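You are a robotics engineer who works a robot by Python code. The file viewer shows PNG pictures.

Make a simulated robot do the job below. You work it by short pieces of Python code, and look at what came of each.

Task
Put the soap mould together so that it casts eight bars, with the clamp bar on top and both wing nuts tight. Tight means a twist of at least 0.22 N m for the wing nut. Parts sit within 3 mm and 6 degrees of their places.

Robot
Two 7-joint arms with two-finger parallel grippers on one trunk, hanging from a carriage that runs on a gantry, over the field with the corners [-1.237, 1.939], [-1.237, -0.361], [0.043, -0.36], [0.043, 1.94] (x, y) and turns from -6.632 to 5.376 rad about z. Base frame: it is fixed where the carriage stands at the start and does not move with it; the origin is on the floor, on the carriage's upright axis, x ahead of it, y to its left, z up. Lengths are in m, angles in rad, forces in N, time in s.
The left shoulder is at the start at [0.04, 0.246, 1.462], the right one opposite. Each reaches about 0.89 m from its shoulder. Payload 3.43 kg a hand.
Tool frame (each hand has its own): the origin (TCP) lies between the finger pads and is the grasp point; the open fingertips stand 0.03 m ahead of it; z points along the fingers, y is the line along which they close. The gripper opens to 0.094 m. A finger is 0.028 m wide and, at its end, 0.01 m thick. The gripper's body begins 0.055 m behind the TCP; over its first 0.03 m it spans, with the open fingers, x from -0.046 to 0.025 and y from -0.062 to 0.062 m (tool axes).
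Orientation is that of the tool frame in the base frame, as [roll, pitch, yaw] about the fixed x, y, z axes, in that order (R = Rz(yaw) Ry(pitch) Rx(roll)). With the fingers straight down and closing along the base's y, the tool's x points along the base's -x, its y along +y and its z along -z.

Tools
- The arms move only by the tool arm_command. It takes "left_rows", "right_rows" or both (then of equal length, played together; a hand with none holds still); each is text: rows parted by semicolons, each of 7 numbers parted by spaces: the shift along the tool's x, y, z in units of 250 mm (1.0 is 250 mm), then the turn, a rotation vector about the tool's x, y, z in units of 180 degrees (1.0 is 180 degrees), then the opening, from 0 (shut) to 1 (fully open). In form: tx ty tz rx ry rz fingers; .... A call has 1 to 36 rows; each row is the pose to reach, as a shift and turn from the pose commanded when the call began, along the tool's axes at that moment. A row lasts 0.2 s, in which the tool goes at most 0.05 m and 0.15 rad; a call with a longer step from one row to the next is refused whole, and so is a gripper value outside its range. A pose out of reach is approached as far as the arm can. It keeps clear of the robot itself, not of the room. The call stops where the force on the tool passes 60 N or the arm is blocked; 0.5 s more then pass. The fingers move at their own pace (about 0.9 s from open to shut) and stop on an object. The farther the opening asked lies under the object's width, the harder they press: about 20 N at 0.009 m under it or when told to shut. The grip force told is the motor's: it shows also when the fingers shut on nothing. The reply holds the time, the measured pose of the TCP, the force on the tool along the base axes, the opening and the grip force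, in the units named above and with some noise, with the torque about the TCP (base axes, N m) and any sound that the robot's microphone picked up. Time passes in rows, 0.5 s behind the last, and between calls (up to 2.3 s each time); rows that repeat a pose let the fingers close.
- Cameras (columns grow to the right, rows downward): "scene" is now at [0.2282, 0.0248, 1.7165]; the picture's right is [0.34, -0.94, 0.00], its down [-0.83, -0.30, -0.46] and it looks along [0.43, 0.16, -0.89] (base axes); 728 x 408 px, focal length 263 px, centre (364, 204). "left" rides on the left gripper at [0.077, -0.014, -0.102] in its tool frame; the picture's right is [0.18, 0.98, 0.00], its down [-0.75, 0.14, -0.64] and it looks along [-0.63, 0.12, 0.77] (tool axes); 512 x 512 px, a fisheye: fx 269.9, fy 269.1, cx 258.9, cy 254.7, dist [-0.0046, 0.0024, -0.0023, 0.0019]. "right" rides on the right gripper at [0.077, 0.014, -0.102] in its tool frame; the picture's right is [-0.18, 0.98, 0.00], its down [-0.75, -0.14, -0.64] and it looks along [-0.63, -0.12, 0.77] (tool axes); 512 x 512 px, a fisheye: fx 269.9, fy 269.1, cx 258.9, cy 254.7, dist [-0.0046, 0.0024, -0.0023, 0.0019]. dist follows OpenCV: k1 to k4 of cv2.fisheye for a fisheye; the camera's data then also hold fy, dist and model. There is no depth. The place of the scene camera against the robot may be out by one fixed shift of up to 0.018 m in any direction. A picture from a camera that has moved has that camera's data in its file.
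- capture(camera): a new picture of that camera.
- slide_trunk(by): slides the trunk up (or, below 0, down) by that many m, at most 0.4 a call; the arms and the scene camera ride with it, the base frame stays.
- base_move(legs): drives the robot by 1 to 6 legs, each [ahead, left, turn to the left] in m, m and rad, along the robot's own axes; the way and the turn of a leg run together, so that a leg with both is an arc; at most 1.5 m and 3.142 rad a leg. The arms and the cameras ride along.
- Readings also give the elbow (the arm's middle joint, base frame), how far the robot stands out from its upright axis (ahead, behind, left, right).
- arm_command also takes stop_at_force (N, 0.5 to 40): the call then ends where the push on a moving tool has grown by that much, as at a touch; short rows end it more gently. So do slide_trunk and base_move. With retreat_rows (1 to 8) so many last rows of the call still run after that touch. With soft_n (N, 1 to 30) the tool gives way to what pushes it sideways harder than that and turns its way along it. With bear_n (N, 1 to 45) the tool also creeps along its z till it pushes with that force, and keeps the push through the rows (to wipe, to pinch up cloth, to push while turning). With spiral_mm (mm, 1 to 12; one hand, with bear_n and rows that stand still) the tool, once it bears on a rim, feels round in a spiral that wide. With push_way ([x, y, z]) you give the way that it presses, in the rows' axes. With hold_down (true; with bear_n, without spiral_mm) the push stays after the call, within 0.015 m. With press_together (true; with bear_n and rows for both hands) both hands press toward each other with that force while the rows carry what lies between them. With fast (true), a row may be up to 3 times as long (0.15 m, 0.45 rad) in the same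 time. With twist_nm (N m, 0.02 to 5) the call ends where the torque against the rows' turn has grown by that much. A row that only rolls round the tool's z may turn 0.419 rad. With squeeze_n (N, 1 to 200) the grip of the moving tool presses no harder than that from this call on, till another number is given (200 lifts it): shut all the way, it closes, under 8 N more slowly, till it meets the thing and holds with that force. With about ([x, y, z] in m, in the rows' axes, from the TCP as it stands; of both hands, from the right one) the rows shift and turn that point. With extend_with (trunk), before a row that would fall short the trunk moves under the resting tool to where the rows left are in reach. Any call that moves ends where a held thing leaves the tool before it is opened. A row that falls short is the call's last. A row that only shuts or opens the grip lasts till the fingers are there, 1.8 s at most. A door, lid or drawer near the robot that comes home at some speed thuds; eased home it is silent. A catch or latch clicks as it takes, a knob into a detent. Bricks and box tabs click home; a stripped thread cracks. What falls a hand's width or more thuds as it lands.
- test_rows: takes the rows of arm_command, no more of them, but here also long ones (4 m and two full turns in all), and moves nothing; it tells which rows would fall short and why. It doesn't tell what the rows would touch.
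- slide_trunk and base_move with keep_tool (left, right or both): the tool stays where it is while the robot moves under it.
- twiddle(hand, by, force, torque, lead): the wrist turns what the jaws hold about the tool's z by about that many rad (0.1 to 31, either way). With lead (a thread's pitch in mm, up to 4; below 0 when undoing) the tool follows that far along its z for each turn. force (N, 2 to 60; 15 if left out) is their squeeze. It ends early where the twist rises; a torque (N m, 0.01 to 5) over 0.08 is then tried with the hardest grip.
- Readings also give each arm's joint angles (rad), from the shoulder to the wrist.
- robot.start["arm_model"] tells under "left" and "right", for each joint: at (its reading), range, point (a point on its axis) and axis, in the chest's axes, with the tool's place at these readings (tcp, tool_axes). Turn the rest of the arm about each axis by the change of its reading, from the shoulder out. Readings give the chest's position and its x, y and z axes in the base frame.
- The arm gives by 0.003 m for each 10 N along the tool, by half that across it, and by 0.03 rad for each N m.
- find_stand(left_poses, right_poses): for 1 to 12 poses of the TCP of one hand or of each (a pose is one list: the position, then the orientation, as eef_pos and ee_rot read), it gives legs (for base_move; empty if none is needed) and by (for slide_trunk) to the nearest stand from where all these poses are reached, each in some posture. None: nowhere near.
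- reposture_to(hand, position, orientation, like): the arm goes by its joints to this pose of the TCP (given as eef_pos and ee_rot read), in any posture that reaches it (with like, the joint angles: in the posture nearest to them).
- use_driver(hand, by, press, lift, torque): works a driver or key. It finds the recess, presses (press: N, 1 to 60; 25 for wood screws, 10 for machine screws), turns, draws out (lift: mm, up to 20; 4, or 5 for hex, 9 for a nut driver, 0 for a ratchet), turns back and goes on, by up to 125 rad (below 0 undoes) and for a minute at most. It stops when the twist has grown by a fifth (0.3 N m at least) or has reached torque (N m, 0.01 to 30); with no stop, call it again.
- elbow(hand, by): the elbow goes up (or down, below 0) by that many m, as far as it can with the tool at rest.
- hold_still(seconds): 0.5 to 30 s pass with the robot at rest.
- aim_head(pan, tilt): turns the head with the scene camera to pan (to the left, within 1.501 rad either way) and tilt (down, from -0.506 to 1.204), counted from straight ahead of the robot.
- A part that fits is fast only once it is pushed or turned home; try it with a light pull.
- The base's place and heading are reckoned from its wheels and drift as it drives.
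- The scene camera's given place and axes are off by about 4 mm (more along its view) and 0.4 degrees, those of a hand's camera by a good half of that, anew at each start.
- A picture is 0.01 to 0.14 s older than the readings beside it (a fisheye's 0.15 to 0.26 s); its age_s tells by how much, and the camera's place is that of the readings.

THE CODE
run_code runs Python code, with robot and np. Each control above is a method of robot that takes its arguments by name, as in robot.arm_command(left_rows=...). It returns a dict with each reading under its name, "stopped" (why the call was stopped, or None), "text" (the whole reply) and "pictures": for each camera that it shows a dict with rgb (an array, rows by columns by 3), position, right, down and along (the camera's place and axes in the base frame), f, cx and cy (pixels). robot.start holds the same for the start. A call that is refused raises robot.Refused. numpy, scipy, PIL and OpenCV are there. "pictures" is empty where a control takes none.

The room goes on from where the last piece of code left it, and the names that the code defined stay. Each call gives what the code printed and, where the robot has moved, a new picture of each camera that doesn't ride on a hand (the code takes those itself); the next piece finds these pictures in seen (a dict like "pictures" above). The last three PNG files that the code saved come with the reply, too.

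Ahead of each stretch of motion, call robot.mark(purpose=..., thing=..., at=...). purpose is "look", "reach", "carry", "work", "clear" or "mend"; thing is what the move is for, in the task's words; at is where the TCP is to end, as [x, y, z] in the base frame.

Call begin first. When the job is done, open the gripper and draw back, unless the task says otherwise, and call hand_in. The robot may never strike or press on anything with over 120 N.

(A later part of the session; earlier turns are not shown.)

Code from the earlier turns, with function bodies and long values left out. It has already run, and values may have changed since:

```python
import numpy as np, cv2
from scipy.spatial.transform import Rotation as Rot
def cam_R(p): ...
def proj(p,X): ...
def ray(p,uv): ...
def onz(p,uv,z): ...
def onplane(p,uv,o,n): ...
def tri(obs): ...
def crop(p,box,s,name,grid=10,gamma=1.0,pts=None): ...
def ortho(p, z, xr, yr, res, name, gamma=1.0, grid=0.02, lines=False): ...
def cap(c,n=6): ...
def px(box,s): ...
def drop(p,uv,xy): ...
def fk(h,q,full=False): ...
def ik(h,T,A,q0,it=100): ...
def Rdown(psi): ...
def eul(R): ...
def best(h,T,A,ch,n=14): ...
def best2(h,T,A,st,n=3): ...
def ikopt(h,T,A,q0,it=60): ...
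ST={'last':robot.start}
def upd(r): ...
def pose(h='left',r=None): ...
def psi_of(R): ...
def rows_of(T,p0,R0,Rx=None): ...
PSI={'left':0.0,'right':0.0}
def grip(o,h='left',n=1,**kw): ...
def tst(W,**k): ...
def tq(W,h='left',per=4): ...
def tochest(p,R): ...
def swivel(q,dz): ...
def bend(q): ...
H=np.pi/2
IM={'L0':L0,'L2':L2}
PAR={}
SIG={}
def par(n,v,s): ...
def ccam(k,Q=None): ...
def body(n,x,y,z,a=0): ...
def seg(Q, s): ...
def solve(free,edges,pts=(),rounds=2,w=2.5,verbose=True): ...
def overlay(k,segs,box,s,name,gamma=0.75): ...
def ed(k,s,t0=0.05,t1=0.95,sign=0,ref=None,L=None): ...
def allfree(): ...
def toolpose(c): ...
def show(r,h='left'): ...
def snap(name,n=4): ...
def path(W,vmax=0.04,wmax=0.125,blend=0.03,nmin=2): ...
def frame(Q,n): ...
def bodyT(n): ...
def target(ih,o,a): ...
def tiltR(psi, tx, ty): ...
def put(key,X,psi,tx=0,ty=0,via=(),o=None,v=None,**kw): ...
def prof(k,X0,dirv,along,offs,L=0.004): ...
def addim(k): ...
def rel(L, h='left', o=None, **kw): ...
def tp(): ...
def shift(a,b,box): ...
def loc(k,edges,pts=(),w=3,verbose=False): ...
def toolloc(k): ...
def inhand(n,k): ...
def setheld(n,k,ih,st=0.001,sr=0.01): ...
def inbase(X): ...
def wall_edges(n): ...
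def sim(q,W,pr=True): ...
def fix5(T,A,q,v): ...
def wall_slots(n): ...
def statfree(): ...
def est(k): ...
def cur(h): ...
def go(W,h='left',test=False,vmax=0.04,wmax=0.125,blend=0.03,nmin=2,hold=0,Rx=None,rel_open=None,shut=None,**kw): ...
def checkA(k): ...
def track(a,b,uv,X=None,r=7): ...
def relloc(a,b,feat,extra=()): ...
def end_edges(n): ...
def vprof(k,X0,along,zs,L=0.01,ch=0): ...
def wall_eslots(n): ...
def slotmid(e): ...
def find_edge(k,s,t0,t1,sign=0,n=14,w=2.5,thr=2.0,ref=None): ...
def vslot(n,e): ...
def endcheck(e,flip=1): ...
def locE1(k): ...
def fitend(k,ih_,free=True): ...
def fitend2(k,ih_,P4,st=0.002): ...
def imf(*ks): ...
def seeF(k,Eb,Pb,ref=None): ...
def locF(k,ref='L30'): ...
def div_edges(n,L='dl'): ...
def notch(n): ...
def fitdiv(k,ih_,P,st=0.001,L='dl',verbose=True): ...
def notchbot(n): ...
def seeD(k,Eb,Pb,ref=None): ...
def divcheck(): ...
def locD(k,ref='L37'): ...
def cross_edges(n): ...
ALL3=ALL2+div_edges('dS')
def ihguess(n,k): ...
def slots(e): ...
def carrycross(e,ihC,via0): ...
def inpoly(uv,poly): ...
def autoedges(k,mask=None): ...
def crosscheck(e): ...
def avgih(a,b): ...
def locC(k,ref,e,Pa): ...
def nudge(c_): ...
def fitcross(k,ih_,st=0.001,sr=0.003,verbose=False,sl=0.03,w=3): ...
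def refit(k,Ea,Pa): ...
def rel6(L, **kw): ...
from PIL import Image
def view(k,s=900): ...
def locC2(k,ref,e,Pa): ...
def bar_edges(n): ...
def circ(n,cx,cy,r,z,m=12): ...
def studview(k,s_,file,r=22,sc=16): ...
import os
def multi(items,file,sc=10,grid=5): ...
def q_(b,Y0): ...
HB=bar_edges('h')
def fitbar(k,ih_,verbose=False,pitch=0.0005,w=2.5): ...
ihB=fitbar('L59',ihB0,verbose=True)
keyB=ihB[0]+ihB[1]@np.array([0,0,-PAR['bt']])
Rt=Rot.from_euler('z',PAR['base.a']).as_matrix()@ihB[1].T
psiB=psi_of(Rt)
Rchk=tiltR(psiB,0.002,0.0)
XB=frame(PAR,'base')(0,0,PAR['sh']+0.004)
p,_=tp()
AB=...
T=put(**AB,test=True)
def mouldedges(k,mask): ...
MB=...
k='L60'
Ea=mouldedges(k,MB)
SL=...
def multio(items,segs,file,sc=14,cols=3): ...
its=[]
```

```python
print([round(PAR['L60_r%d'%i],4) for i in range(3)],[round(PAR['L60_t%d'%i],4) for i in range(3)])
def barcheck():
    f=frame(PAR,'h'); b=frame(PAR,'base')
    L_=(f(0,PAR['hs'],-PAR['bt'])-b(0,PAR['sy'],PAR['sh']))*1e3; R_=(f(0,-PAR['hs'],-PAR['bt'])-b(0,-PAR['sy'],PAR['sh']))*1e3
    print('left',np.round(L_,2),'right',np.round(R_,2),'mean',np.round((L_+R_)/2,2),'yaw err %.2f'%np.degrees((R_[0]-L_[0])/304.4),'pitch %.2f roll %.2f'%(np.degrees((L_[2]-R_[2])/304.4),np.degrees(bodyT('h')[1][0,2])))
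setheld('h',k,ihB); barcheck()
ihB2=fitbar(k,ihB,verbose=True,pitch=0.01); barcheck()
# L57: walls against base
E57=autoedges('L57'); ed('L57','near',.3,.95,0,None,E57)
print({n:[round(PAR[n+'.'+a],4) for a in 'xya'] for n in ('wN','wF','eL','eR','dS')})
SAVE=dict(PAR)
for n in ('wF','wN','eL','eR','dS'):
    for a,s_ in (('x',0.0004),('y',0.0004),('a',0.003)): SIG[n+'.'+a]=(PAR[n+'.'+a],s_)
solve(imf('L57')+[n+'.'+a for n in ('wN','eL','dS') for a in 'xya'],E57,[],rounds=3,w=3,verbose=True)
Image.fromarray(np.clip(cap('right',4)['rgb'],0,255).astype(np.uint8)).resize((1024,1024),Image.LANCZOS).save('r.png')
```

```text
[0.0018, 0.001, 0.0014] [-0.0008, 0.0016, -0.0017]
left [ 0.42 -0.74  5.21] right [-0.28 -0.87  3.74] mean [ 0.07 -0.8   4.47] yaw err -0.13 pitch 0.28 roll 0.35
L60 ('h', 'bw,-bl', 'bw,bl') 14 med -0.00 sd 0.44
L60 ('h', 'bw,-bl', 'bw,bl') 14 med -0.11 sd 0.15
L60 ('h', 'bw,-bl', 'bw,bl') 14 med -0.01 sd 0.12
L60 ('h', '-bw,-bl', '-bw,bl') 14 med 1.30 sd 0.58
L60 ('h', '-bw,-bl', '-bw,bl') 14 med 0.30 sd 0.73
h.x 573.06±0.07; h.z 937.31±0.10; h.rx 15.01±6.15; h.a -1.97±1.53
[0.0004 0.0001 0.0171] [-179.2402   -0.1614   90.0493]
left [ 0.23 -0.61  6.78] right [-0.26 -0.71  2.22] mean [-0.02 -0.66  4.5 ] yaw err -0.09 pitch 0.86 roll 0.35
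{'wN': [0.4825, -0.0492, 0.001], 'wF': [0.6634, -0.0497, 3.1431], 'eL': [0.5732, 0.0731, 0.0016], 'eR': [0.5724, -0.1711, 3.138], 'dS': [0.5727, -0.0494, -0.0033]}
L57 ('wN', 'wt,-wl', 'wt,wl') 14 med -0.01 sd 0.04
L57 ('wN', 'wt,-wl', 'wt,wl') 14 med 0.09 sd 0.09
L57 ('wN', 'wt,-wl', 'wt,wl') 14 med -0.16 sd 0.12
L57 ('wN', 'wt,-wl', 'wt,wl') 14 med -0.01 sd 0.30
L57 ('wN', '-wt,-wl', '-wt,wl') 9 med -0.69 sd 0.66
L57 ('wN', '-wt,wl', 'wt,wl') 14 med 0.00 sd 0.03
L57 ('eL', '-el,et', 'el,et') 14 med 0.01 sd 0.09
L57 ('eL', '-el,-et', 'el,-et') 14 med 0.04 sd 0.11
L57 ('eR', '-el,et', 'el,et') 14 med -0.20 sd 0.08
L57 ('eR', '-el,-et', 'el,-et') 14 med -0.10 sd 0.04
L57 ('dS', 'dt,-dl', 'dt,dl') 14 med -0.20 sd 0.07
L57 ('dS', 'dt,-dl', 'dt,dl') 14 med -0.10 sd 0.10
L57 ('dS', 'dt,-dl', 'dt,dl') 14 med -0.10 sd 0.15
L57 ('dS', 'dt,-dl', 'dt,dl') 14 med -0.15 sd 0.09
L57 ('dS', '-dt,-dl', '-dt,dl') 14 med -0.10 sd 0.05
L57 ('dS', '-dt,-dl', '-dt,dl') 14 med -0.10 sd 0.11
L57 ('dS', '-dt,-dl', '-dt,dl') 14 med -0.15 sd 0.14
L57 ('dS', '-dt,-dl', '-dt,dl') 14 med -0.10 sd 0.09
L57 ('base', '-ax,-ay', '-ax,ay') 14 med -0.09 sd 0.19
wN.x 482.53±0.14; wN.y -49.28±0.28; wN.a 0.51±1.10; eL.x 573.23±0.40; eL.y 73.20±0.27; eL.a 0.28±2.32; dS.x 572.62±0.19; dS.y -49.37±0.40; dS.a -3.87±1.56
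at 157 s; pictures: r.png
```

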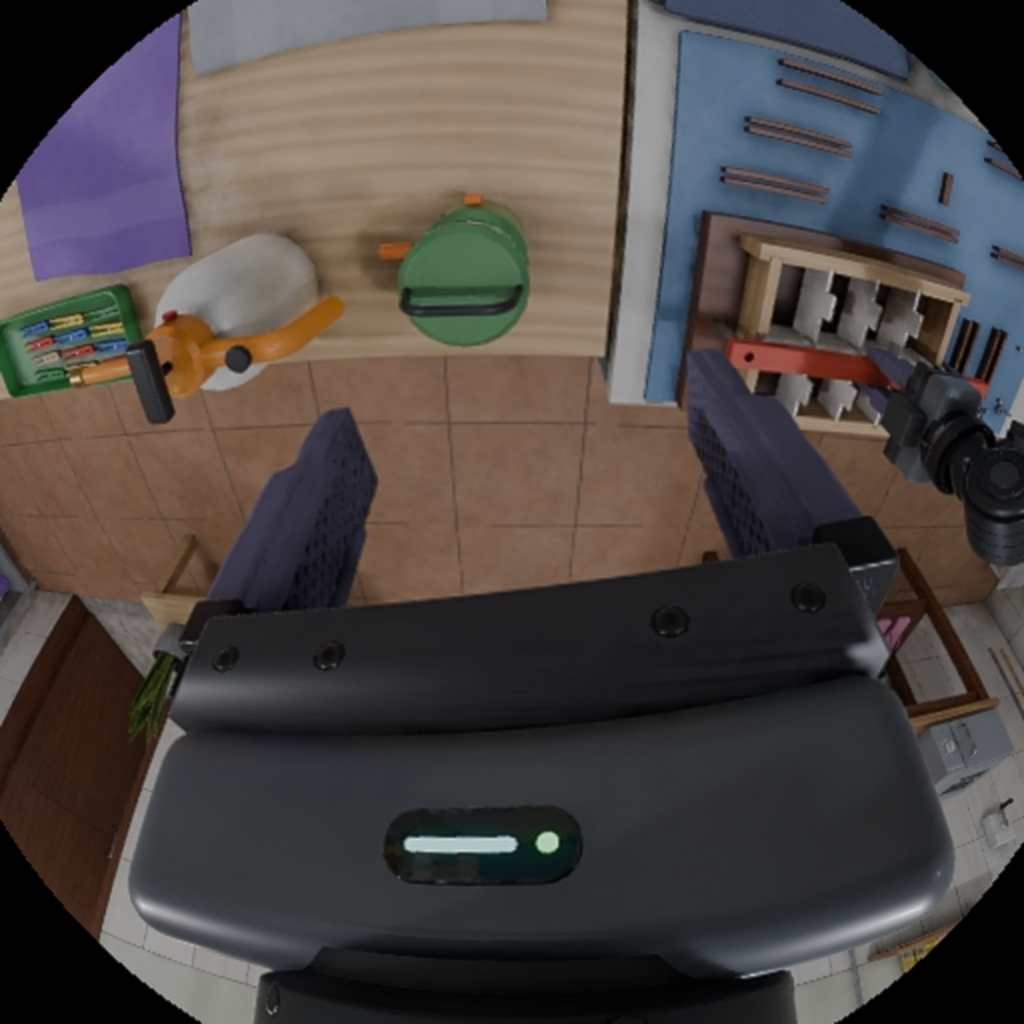

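```python
k='L60'
obs={('wN',1):(139.0,86.4),('wN',0):(138.2,169.3),('wN',-1):(143.0,235.8),('wF',1):(346.3,264.7),('wF',0):(373.8,208.0),('wF',-1):(403.2,136.7)}
Ps=[(k,n,'wt-sd,%d*sp'%e_,uv) for (n,e_),uv in obs.items()]
Ea=mouldedges(k,MB)
for n in ('wF','wN','eL'):
    for a,s_ in (('x',0.0002),('y',0.0003),('a',0.001)): SIG[n+'.'+a]=(PAR[n+'.'+a],s_)
solve(imf(k)+[n+'.'+a for n in ('wF','wN','eL') for a in 'xya'],Ea,Ps,rounds=2,w=3,verbose=False)
ihB=avgih(ihB,ihB2)
setheld('h',k,ihB); barcheck()
c_=(0.0,0.8,-1.2,0,0,0.0)
r=rel6([tuple(0.7*np.array(c_)),c_,c_,c_])
snap('L61')
def locB(k,ref='L60'):
    loc(k,mouldedges(k,MB),[(k,b,x,track(ref,k,uv,frame(PAR,b)(*eval(x,{},PAR)))) for _,b,x,uv in Ps],w=3.5)
    print('moved',(toolloc(k)[0]-toolloc(ref)[0])*1e3,np.degrees(Rot.from_matrix(toolloc(k)[1]@toolloc(ref)[1].T).as_rotvec()))
    setheld('h',k,ihB); barcheck()
locB('L61')
```

```text
wF.x 663.59±0.18; wF.y -49.51±0.22; wF.a 3142.65±0.88; wN.x 482.42±0.18; wN.y -49.54±0.22; wN.a 0.36±0.83; eL.x 573.23±0.20; eL.y 73.06±0.21; eL.a 0.04±0.90
left [ 0.41 -0.87  6.19] right [-0.34 -0.99  3.26] mean [ 0.03 -0.93  4.73] yaw err -0.14 pitch 0.55 roll 0.32
t 157.5 stop None | p [ 0.5732 -0.0513  0.9549] psi -90.24 tilt [-0.12  0.06] F [-0.6, 1.2, -1.8] T [-0.02, -0.01, -0.01] w 0.0233 gf 20.2 q [ 0.28  0.03 -0.09  1.21 -0.53 -1.48 -0.72]

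moved [ 0.0175  0.5074 -0.9914] [-0.0325 -0.0192 -0.0225]
left [ 0.5  -0.38  5.11] right [-0.37 -0.5   2.36] mean [ 0.06 -0.44  3.74] yaw err -0.16 pitch 0.52 roll 0.30
at 158 s; pictures: scene
```

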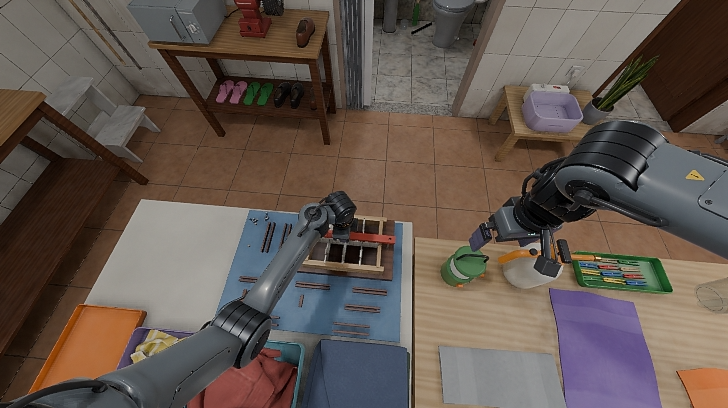

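```python
zs_=[0.6,1.4,2.4,3.5,4.8,6.2,8,10,12]
r=rel([(0,0.4*min(1,z/1.4),-z,0.1*min(1,z/1.4)) for z in zs_],stop_at_force=3)
snap('L62'); locB('L62'); o_=fitbar('L62',ihB,pitch=0.03); barcheck()
R2c=cap('right',4); crop(R2c,(340,140,500,230),6,'r.png',grid=20)
```

```text
t 159.8 stop None | p [ 0.5731 -0.0514  0.9418] psi -90.18 tilt [-0.11  0.07] F [1.0, -0.2, -0.6] T [-0.06, -0.06, 0.09] w 0.0233 gf 19.7 q [ 0.28  0.04 -0.11  1.17 -0.52 -1.44 -0.71]

moved [ -0.311    0.6027 -12.7803] [-0.0352 -0.0766  0.0371]
left [ 0.04 -0.28 -6.68] right [-0.51 -0.41 -9.43] mean [-0.24 -0.35 -8.05] yaw err -0.10 pitch 0.52 roll 0.24
h.x 572.82±0.07; h.z 924.77±0.10; h.rx 26.62±7.68; h.a 1.97±1.75
[0.0004 0.0001 0.0171] [-178.5227   -0.1616   89.8299]
left [-0.58 -0.08 -3.98] right [  0.12  -0.11 -12.08] mean [-0.23 -0.1  -8.03] yaw err 0.13 pitch 1.53 roll 0.25
at 160 s; pictures: scene, r.png
```

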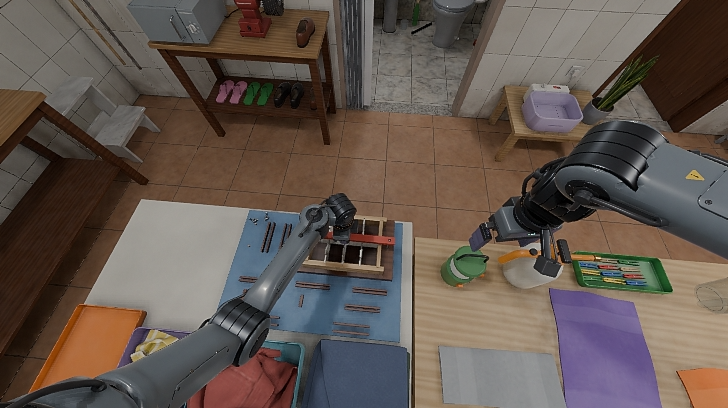

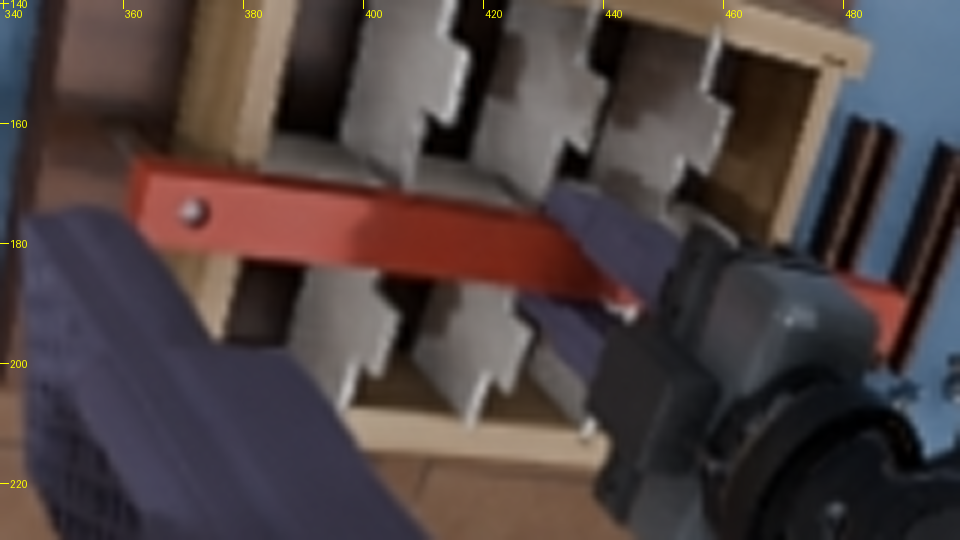

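```python
def redges(k,rows):
    im=IM[k]['rgb']; out=[]
    for v in rows:
        L=im[v-2:v+3].mean(0); red=(L[:,0]-(L[:,1]+L[:,2])/2)/(L.sum(1)+10)
        c=int(proj(ccam('L59'),frame(PAR,'bar')(0,0))[0]); seg_=red[225:360]; th=0.5*(np.percentile(seg_,85)+0.08)
        idx=np.where(seg_>th)[0]; a,b=idx[0],idx[-1]
        ua=225+a-(seg_[a]-th)/(seg_[a]-seg_[a-1]); ub=225+b+(seg_[b]-th)/(seg_[b]-seg_[b+1]); out.append((round(ua,2),round(ub,2)))
    return out
for k_ in ('L60','L61','L62'): print(k_,redges(k_,[55,70,125,140]))
multi([('L60',(255,0,355,30)),('L61',(255,0,355,30)),('L62',(255,0,355,30))],'o.png')
```

```text
L60 [(np.float64(268.79), np.float64(330.44)), (np.float64(266.22), np.float64(326.08)), (np.float64(226.57), np.float64(302.73)), (np.float64(224.71), np.float64(307.35))]
L61 [(np.float64(268.81), np.float64(330.45)), (np.float64(266.25), np.float64(326.07)), (np.float64(251.1), np.float64(302.93)), (np.float64(224.83), np.float64(307.38))]
L62 [(np.float64(268.83), np.float64(330.25)), (np.float64(266.13), np.float64(326.0)), (np.float64(224.97), np.float64(302.31)), (np.float64(224.85), np.float64(306.92))]
at 160 s; pictures: o.png
```

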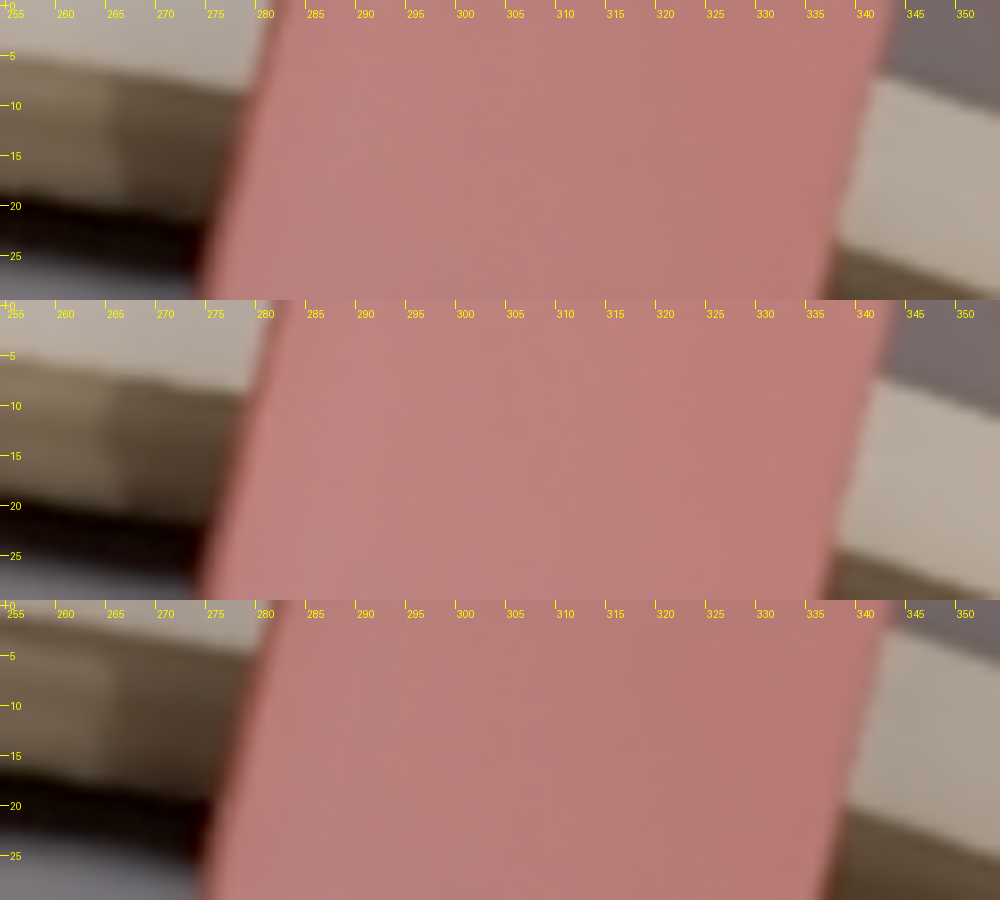

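```python
zs_=[1.5,4.5,9,13.5,17,19.5,21,22.2,23.2,24.2]
r=rel([(0.2*min(1,z/9),0.2*min(1,z/9),-z) for z in zs_],stop_at_force=5)
snap('L63'); locB('L63'); view('L63')
R2c=cap('right',4); crop(R2c,(340,140,500,230),6,'r.png',grid=20)
```

```text
t 161.8 stop stopped in row 8 (left hand): the force on the tool changed by as much as was asked; the commanded pose now lies on the row's line, as far along as the tool got | p [ 0.5734 -0.0519  0.9242] psi -90.25 tilt [-0.13  0.02] F [-0.4, 0.3, 1.1] T [-0.2, 0.02, -0.01] w 0.0233 gf 19.9 q [ 0.3   0.05 -0.14  1.1  -0.49 -1.37 -0.71]
    ["stopped in row 8 (left hand): the force on the tool changed by as much as was asked; the commanded pose now lies on the row's line, as far along as the tool got"]

moved [  0.1814  -0.1411 -30.8214] [-0.0575 -0.0931 -0.0595]
left [  0.8   -1.04 -24.78] right [ -0.27  -1.16 -27.41] mean [  0.27  -1.1  -26.09] yaw err -0.20 pitch 0.49 roll 0.23
L63 [ 0.5732 -0.0513  0.9239]
at 162 s; pictures: scene, L63_v.png, r.png
```

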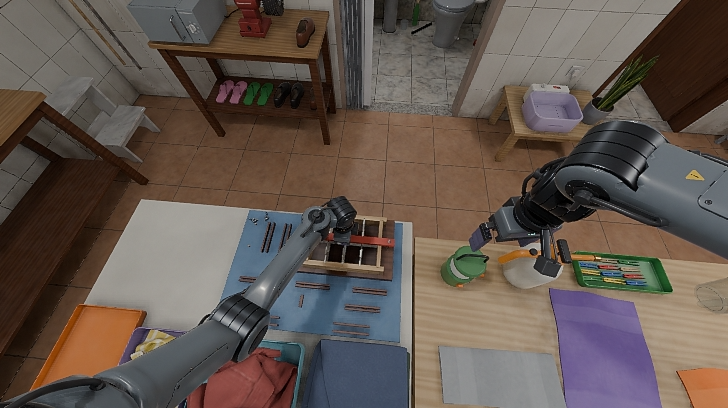

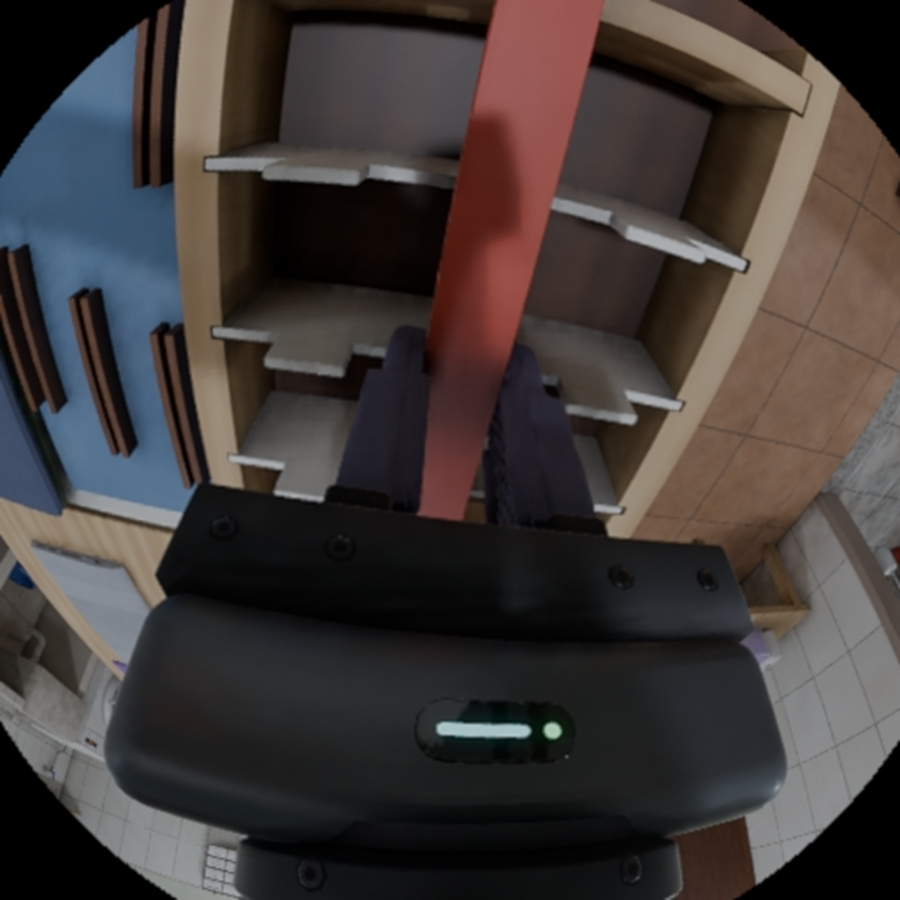

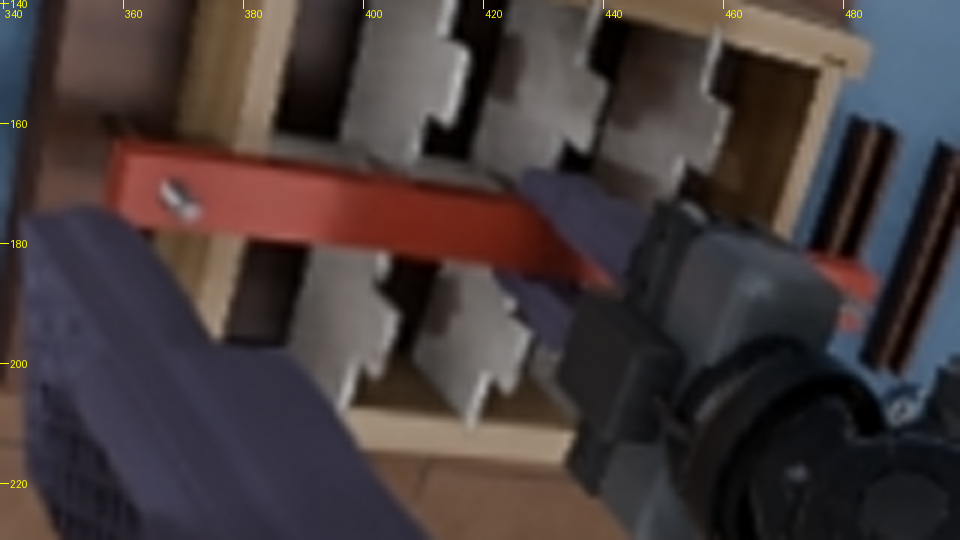

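```python
zs_=[0.7,1.5,2.3,3.0,3.6,4.2,4.8]
r=rel6([(-0.1*min(1,z/2.3),0.7*min(1,z/2.3),-z,-0.5*min(1,z/3.6),0,0) for z in zs_],stop_at_force=8)
snap('L64'); locB('L64')
R2c=cap('right',4); crop(R2c,(340,140,500,230),6,'r.png',grid=20)
multi([('L62',(255,0,355,30)),('L63',(255,0,355,30)),('L64',(255,0,355,30))],'o.png')
```

```text
t 163.6 stop None | p [ 0.5732 -0.05    0.9221] psi -90.20 tilt [ 0.06 -0.36] F [-1.8, -0.2, 5.5] T [0.04, -0.02, 0.03] w 0.0233 gf 20.0 q [ 0.3   0.05 -0.14  1.09 -0.5  -1.36 -0.72]

moved [ -0.0294   1.4552 -33.1852] [-0.4673 -0.2214 -0.0192]
left [  0.55   0.34 -28.24] right [ -0.3    0.2  -28.69] mean [  0.13   0.27 -28.46] yaw err -0.16 pitch 0.08 roll 0.10
at 164 s; pictures: scene, r.png, o.png
```

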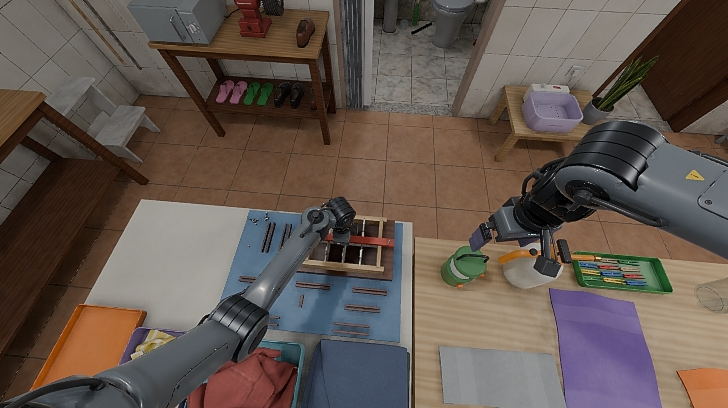

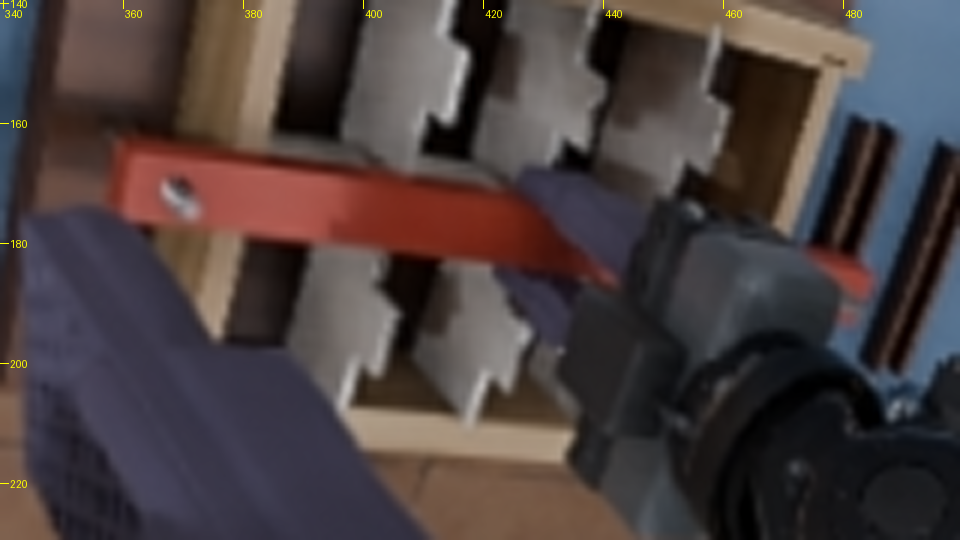

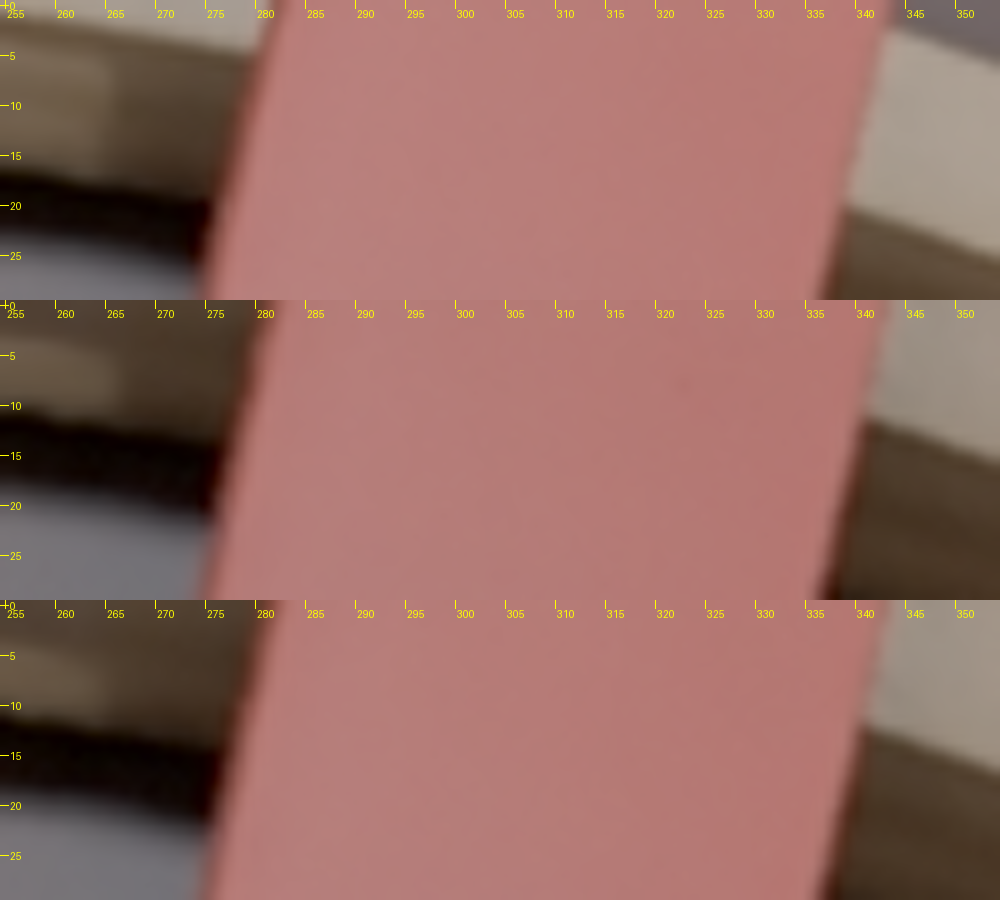

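```python
N1=np.array([0.647,0.277,0.815]); N2=np.array([0.632,0.322,0.815])
for k_ in IM:
    if k_+'_t0' in PAR:
        c=ccam(k_); u1,u2=proj(c,N1),proj(c,N2); d=np.linalg.norm(c['position']-N1)
        if d<0.33 and all(np.hypot(*(u-256))<290 and 0<u[0]<512 and 0<u[1]<300 for u in (u1,)): print(k_,np.round(u1),np.round(u2),round(d,3))
view('L0'); view('L28'); view('L23')
```

```text
L23 [327. 260.] [368. 255.] 0.294
L28 [268. 261.] [316. 256.] 0.265
L52 [469. 219.] [480. 180.] 0.323
L53 [495. 250.] [512. 209.] 0.294
L0 [0.6051 0.2625 1.0379]
L28 [0.5559 0.2514 0.9107]
L23 [0.5549 0.1866 0.9267]
at 164 s; pictures: L0_v.png, L28_v.png, L23_v.png
```

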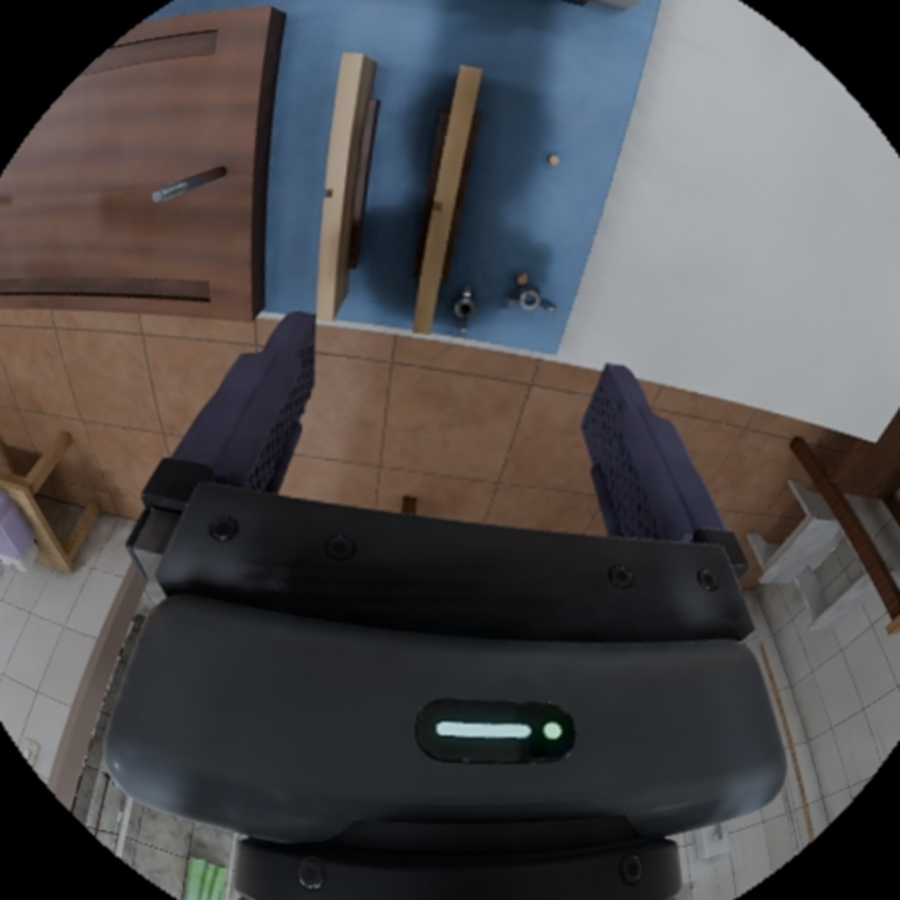

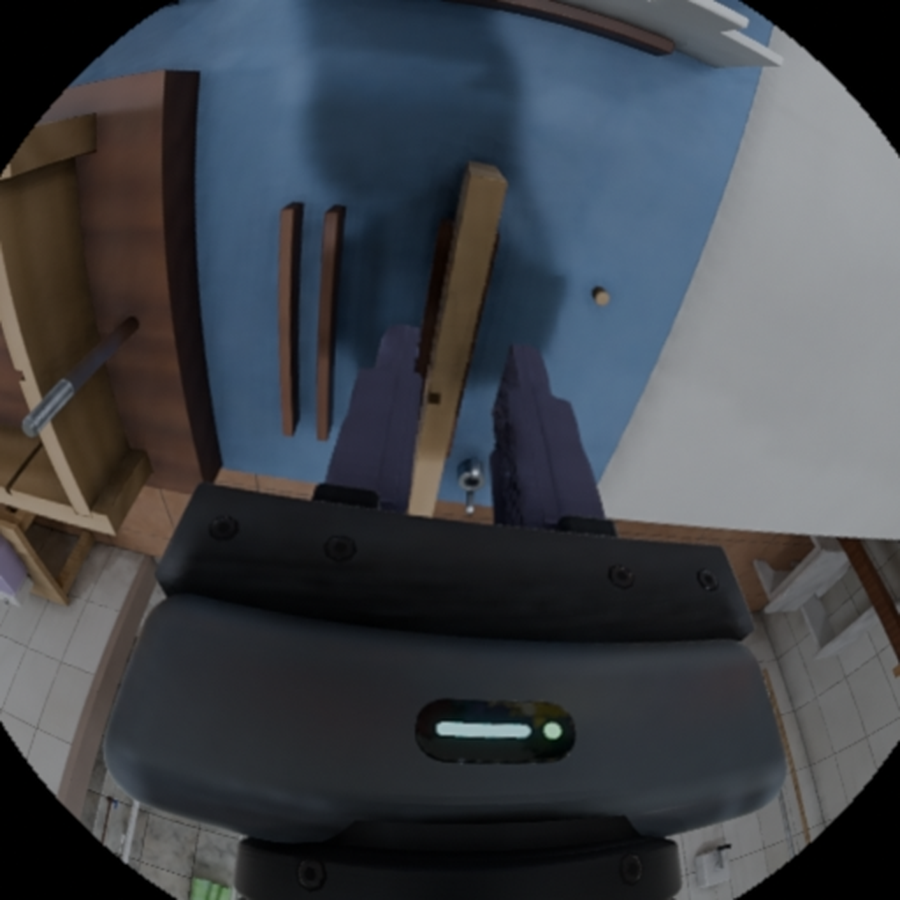

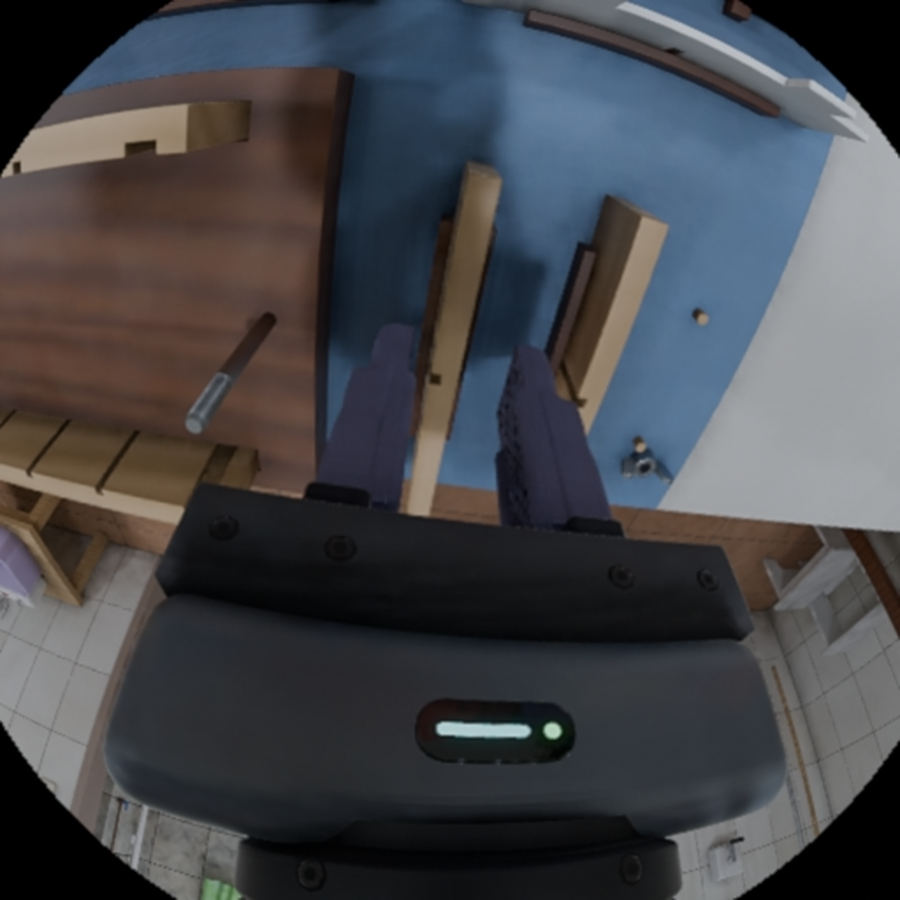

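```python
def multi2(items,file,sc=10,grid=5,cols=2,gamma=0.7):
    ims=[]
    for k_,b in items:
        crop(IM[k_],b,sc,'t.png',grid=grid,gamma=gamma); ims.append(np.array(Image.open('t.png').convert('RGB')))
    os.remove('t.png')
    while len(ims)%cols: ims.append(ims[0]*0)
    Image.fromarray(np.vstack([np.hstack(ims[i:i+cols]) for i in range(0,len(ims),cols)])).save(file)
multi2([('L0',(250,145,320,200)),('L52',(442,160,512,215)),('L23',(335,235,405,290)),('L52',(442,195,512,250))],'o1.png')
multi2([('L28',(235,245,305,300)),('L57',(430,280,500,335)),('L54',(415,245,485,300)),('L49',(440,255,510,310))],'o2.png')
```

```text
at 164 s; pictures: o1.png, o2.png
```

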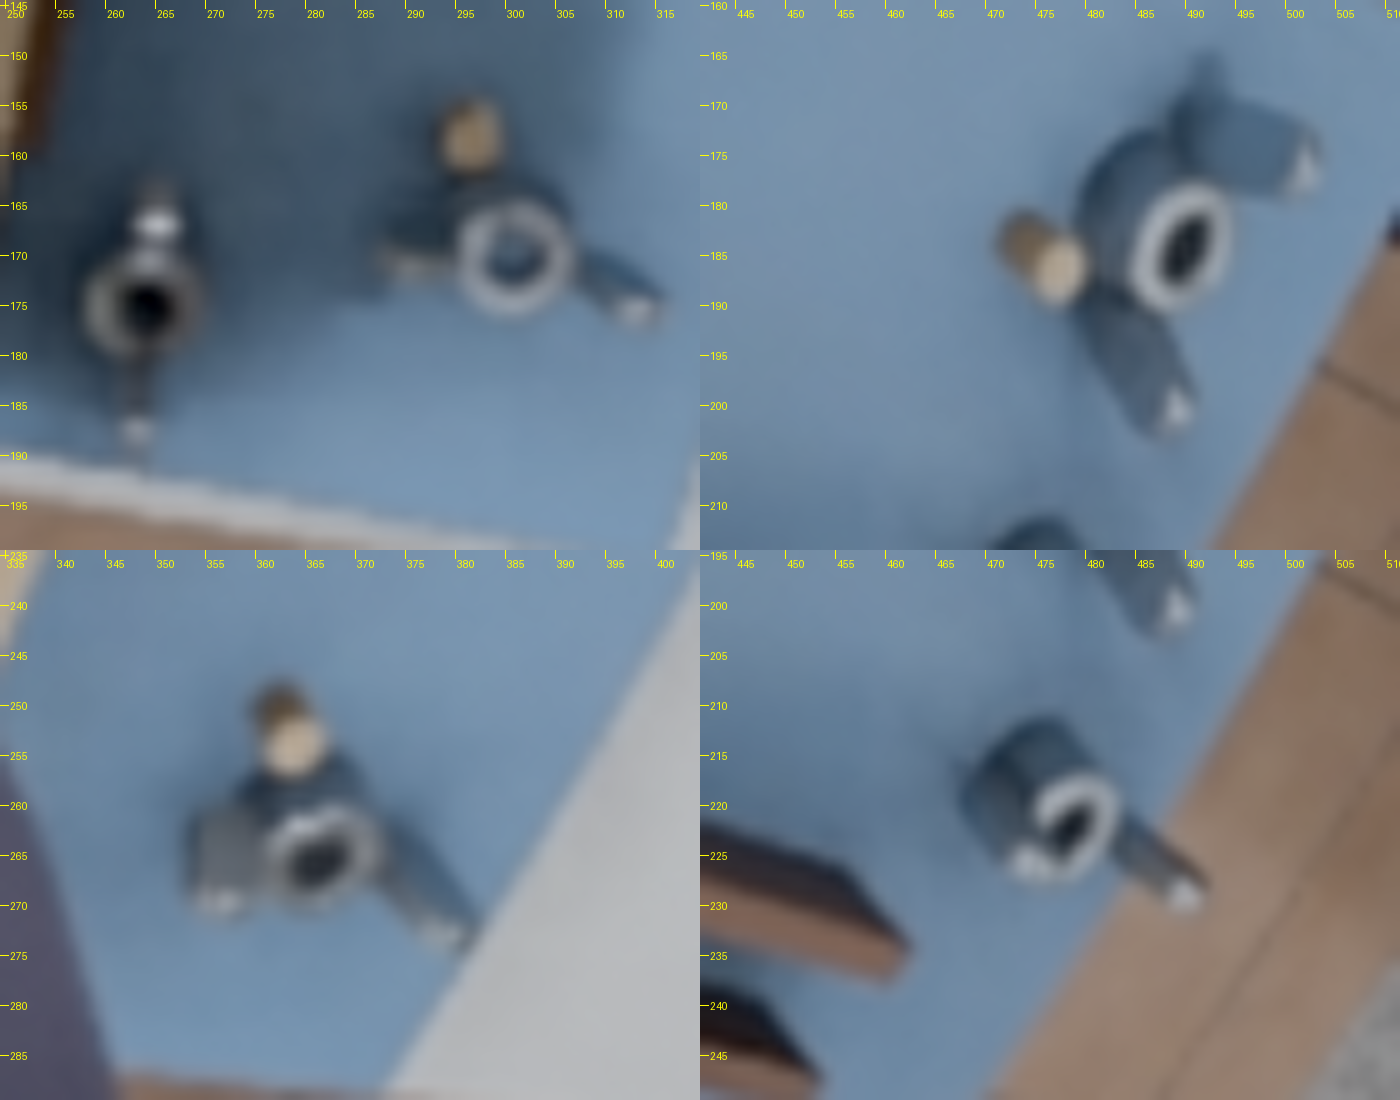

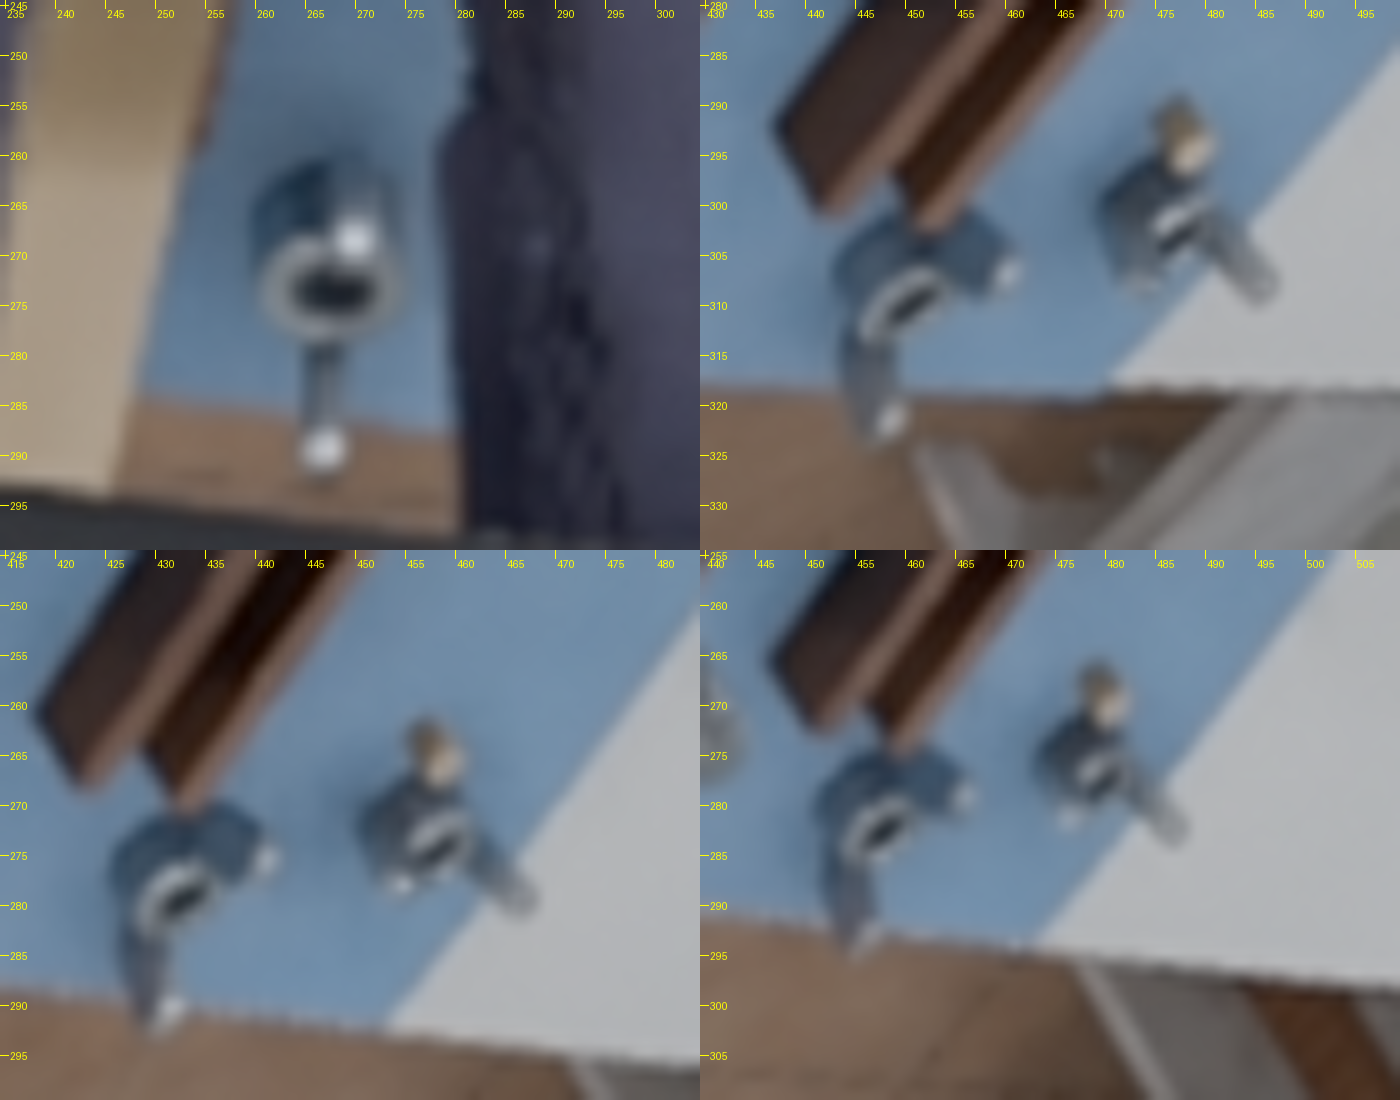

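```python
def Q(b,X0,Y0,sc=10):
    f=px(b,sc); return lambda X,Y:f(X-X0,Y-Y0)
A0=Q((250,145),0,0); A52=Q((442,160),700,0); A23=Q((335,235),0,550); B52=Q((442,195),700,550)
A28=Q((235,245),0,0); A57=Q((430,280),700,0); A54=Q((415,245),0,550); A49=Q((440,255),700,550)
def T3(L): 
    X,res=tri([(ccam(k_),uv) for k_,uv in L]); print(np.round(X,4),np.round(np.array(res),1).tolist()); return X
n1=T3([('L0',A0(145,303)),('L52',B52(1070,826)),('L28',A28(332,289)),('L57',A57(908,301)),('L54',A54(180,897)),('L49',A49(884,828))])
n1a=T3([('L0',A0(157,222)),('L52',B52(1024,864)),('L28',A28(355,240)),('L57',A57(1009,272)),('L54',A54(266,859)),('L49',A49(964,795))])
n1b=T3([('L0',A0(137,430)),('L52',B52(1186,893)),('L28',A28(324,450)),('L57',A57(890,420)),('L54',A54(170,1008))])
n2=T3([('L0',A0(513,258)),('L52',A52(1183,247)),('L23',A23(320,858)),('L57',A57(1180,230)),('L54',A54(438,845)),('L49',A49(1100,776))])
n2a=T3([('L0',A0(412,266)),('L52',A52(1178,412)),('L23',A23(222,900)),('L54',A54(403,884)),('L49',A49(1070,818))])
n2b=T3([('L0',A0(636,310)),('L52',A52(1306,170)),('L23',A23(447,936)),('L57',A57(1262,286)),('L54',A54(522,900))])
pg=T3([('L0',A0(472,143)),('L52',A52(1060,268)),('L23',A23(294,747)),('L57',A57(1194,152)),('L54',A54(444,767)),('L49',A49(1110,705))])
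for n,a,b in ((n1,n1a,n1b),(n2,n2a,n2b)): print('span',np.linalg.norm(a-b),'mid',(a+b)/2,'ang',np.degrees(np.arctan2(*(b-a)[1::-1])))
for k_,uv in (('L28',A28(258,290)),('L28',A28(405,290)),('L28',A28(293,290)),('L28',A28(374,290))): print(onz(ccam(k_),uv,n1[2])-n1)
print(ST['last']['text'])
```

```text
[0.6606 0.279  0.8182] [[-0.2, 0.2], [-0.1, -0.3], [-0.4, -0.3], [0.3, -0.1], [0.1, -0.0], [-0.1, 0.2]]
[0.6441 0.2774 0.8281] [[-0.0, -0.7], [0.2, -0.7], [-0.6, -0.6], [-0.1, 0.3], [-0.2, 0.3], [0.2, 0.4]]
[0.6734 0.2806 0.8283] [[0.0, -0.2], [-0.0, -0.5], [-0.4, -0.3], [0.2, 0.3], [-0.2, 0.3]]
[0.6436 0.3238 0.8185] [[0.0, -0.5], [-0.4, -0.7], [-0.6, 0.0], [-0.1, 0.1], [-0.1, 0.2], [0.3, 0.5]]
[0.6449 0.3093 0.8273] [[-0.4, 0.0], [-0.5, -0.8], [-0.3, 0.5], [-0.3, 0.1], [0.6, -0.0]]
[0.644  0.3385 0.8281] [[-0.2, -0.1], [-0.5, -0.7], [-0.1, -0.1], [0.2, 0.4], [-0.1, 0.4]]
[0.6307 0.3151 0.8164] [[-0.1, -0.0], [0.1, -0.3], [-0.4, 0.1], [-0.1, -0.1], [-0.1, -0.1], [0.3, 0.2]]
span 0.029513194040640796 mid [0.6588 0.279  0.8282] ang 6.293242488082816
span 0.029185289812384118 mid [0.6445 0.3239 0.8277] ang 91.8290165870466
[ 0.0018 -0.0069  0.    ]
[-0.0009  0.0077  0.    ]
[ 0.0011 -0.0034  0.    ]
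[-0.0003  0.0047  0.    ]
time: 163.6
left_eef_pos: [0.573, -0.05, 0.9215]
left_ee_rot: [3.141, 0.006, 1.567]
left_ft_force: [-1.8, -0.2, 5.5]
left_wrist_torque: [0.04, -0.02, 0.03]
left_grip_width: 0.0233
left_grasp_force: 20.0
left_joint angles: [0.302, 0.054, -0.14, 1.094, -0.496, -1.36, -0.717]
left_elbow: [0.2668, 0.1012, 1.2107]
right_eef_pos: [0.4776, -0.407, 1.2612]
right_ee_rot: [-3.139, -0.003, -2.948]
right_ft_force: [0.6, -0.2, 0.0]
right_wrist_torque: [-0.02, 0.0, 0.02]
right_grip_width: 0.0936
right_grasp_force: 0.2
right_joint angles: [1.894, 0.546, -2.023, 1.74, -1.255, 0.223, 2.292]
right_elbow: [0.2576, -0.5802, 1.6091]
left joints allow a turn about the tool's z of: [4.363, -2.443]
trunk travel left (down, up): [-0.677, 0.104]
robot x, y, heading: [0.0387, -0.1099, -0.251]
stands out: [0.558, 0.094, 0.317, 0.477]
chest position: [0.0378, -0.1085, 1.524]
chest axes: [[0.9683, -0.2499, 0.0], [0.2499, 0.9683, 0.0001], [0.0, -0.0001, 1.0]]
head pan, tilt: [0.349, 1.093]
at 164 s; pictures: none, as the robot has not moved
```

```python
multi2([('L0',(320,195,420,315)),('L58',(280,190,380,310))],'o1.png',sc=8,grid=10,gamma=0.45)
multi2([('L0',(90,170,190,290)),('L58',(150,175,250,295))],'o2.png',sc=8,grid=10,gamma=0.45)
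R2c=cap('right',6); crop(R2c,(330,160,450,300),7,'r.png',grid=10,gamma=0.5)
```

```text
at 164 s; pictures: o1.png, o2.png, r.png
```

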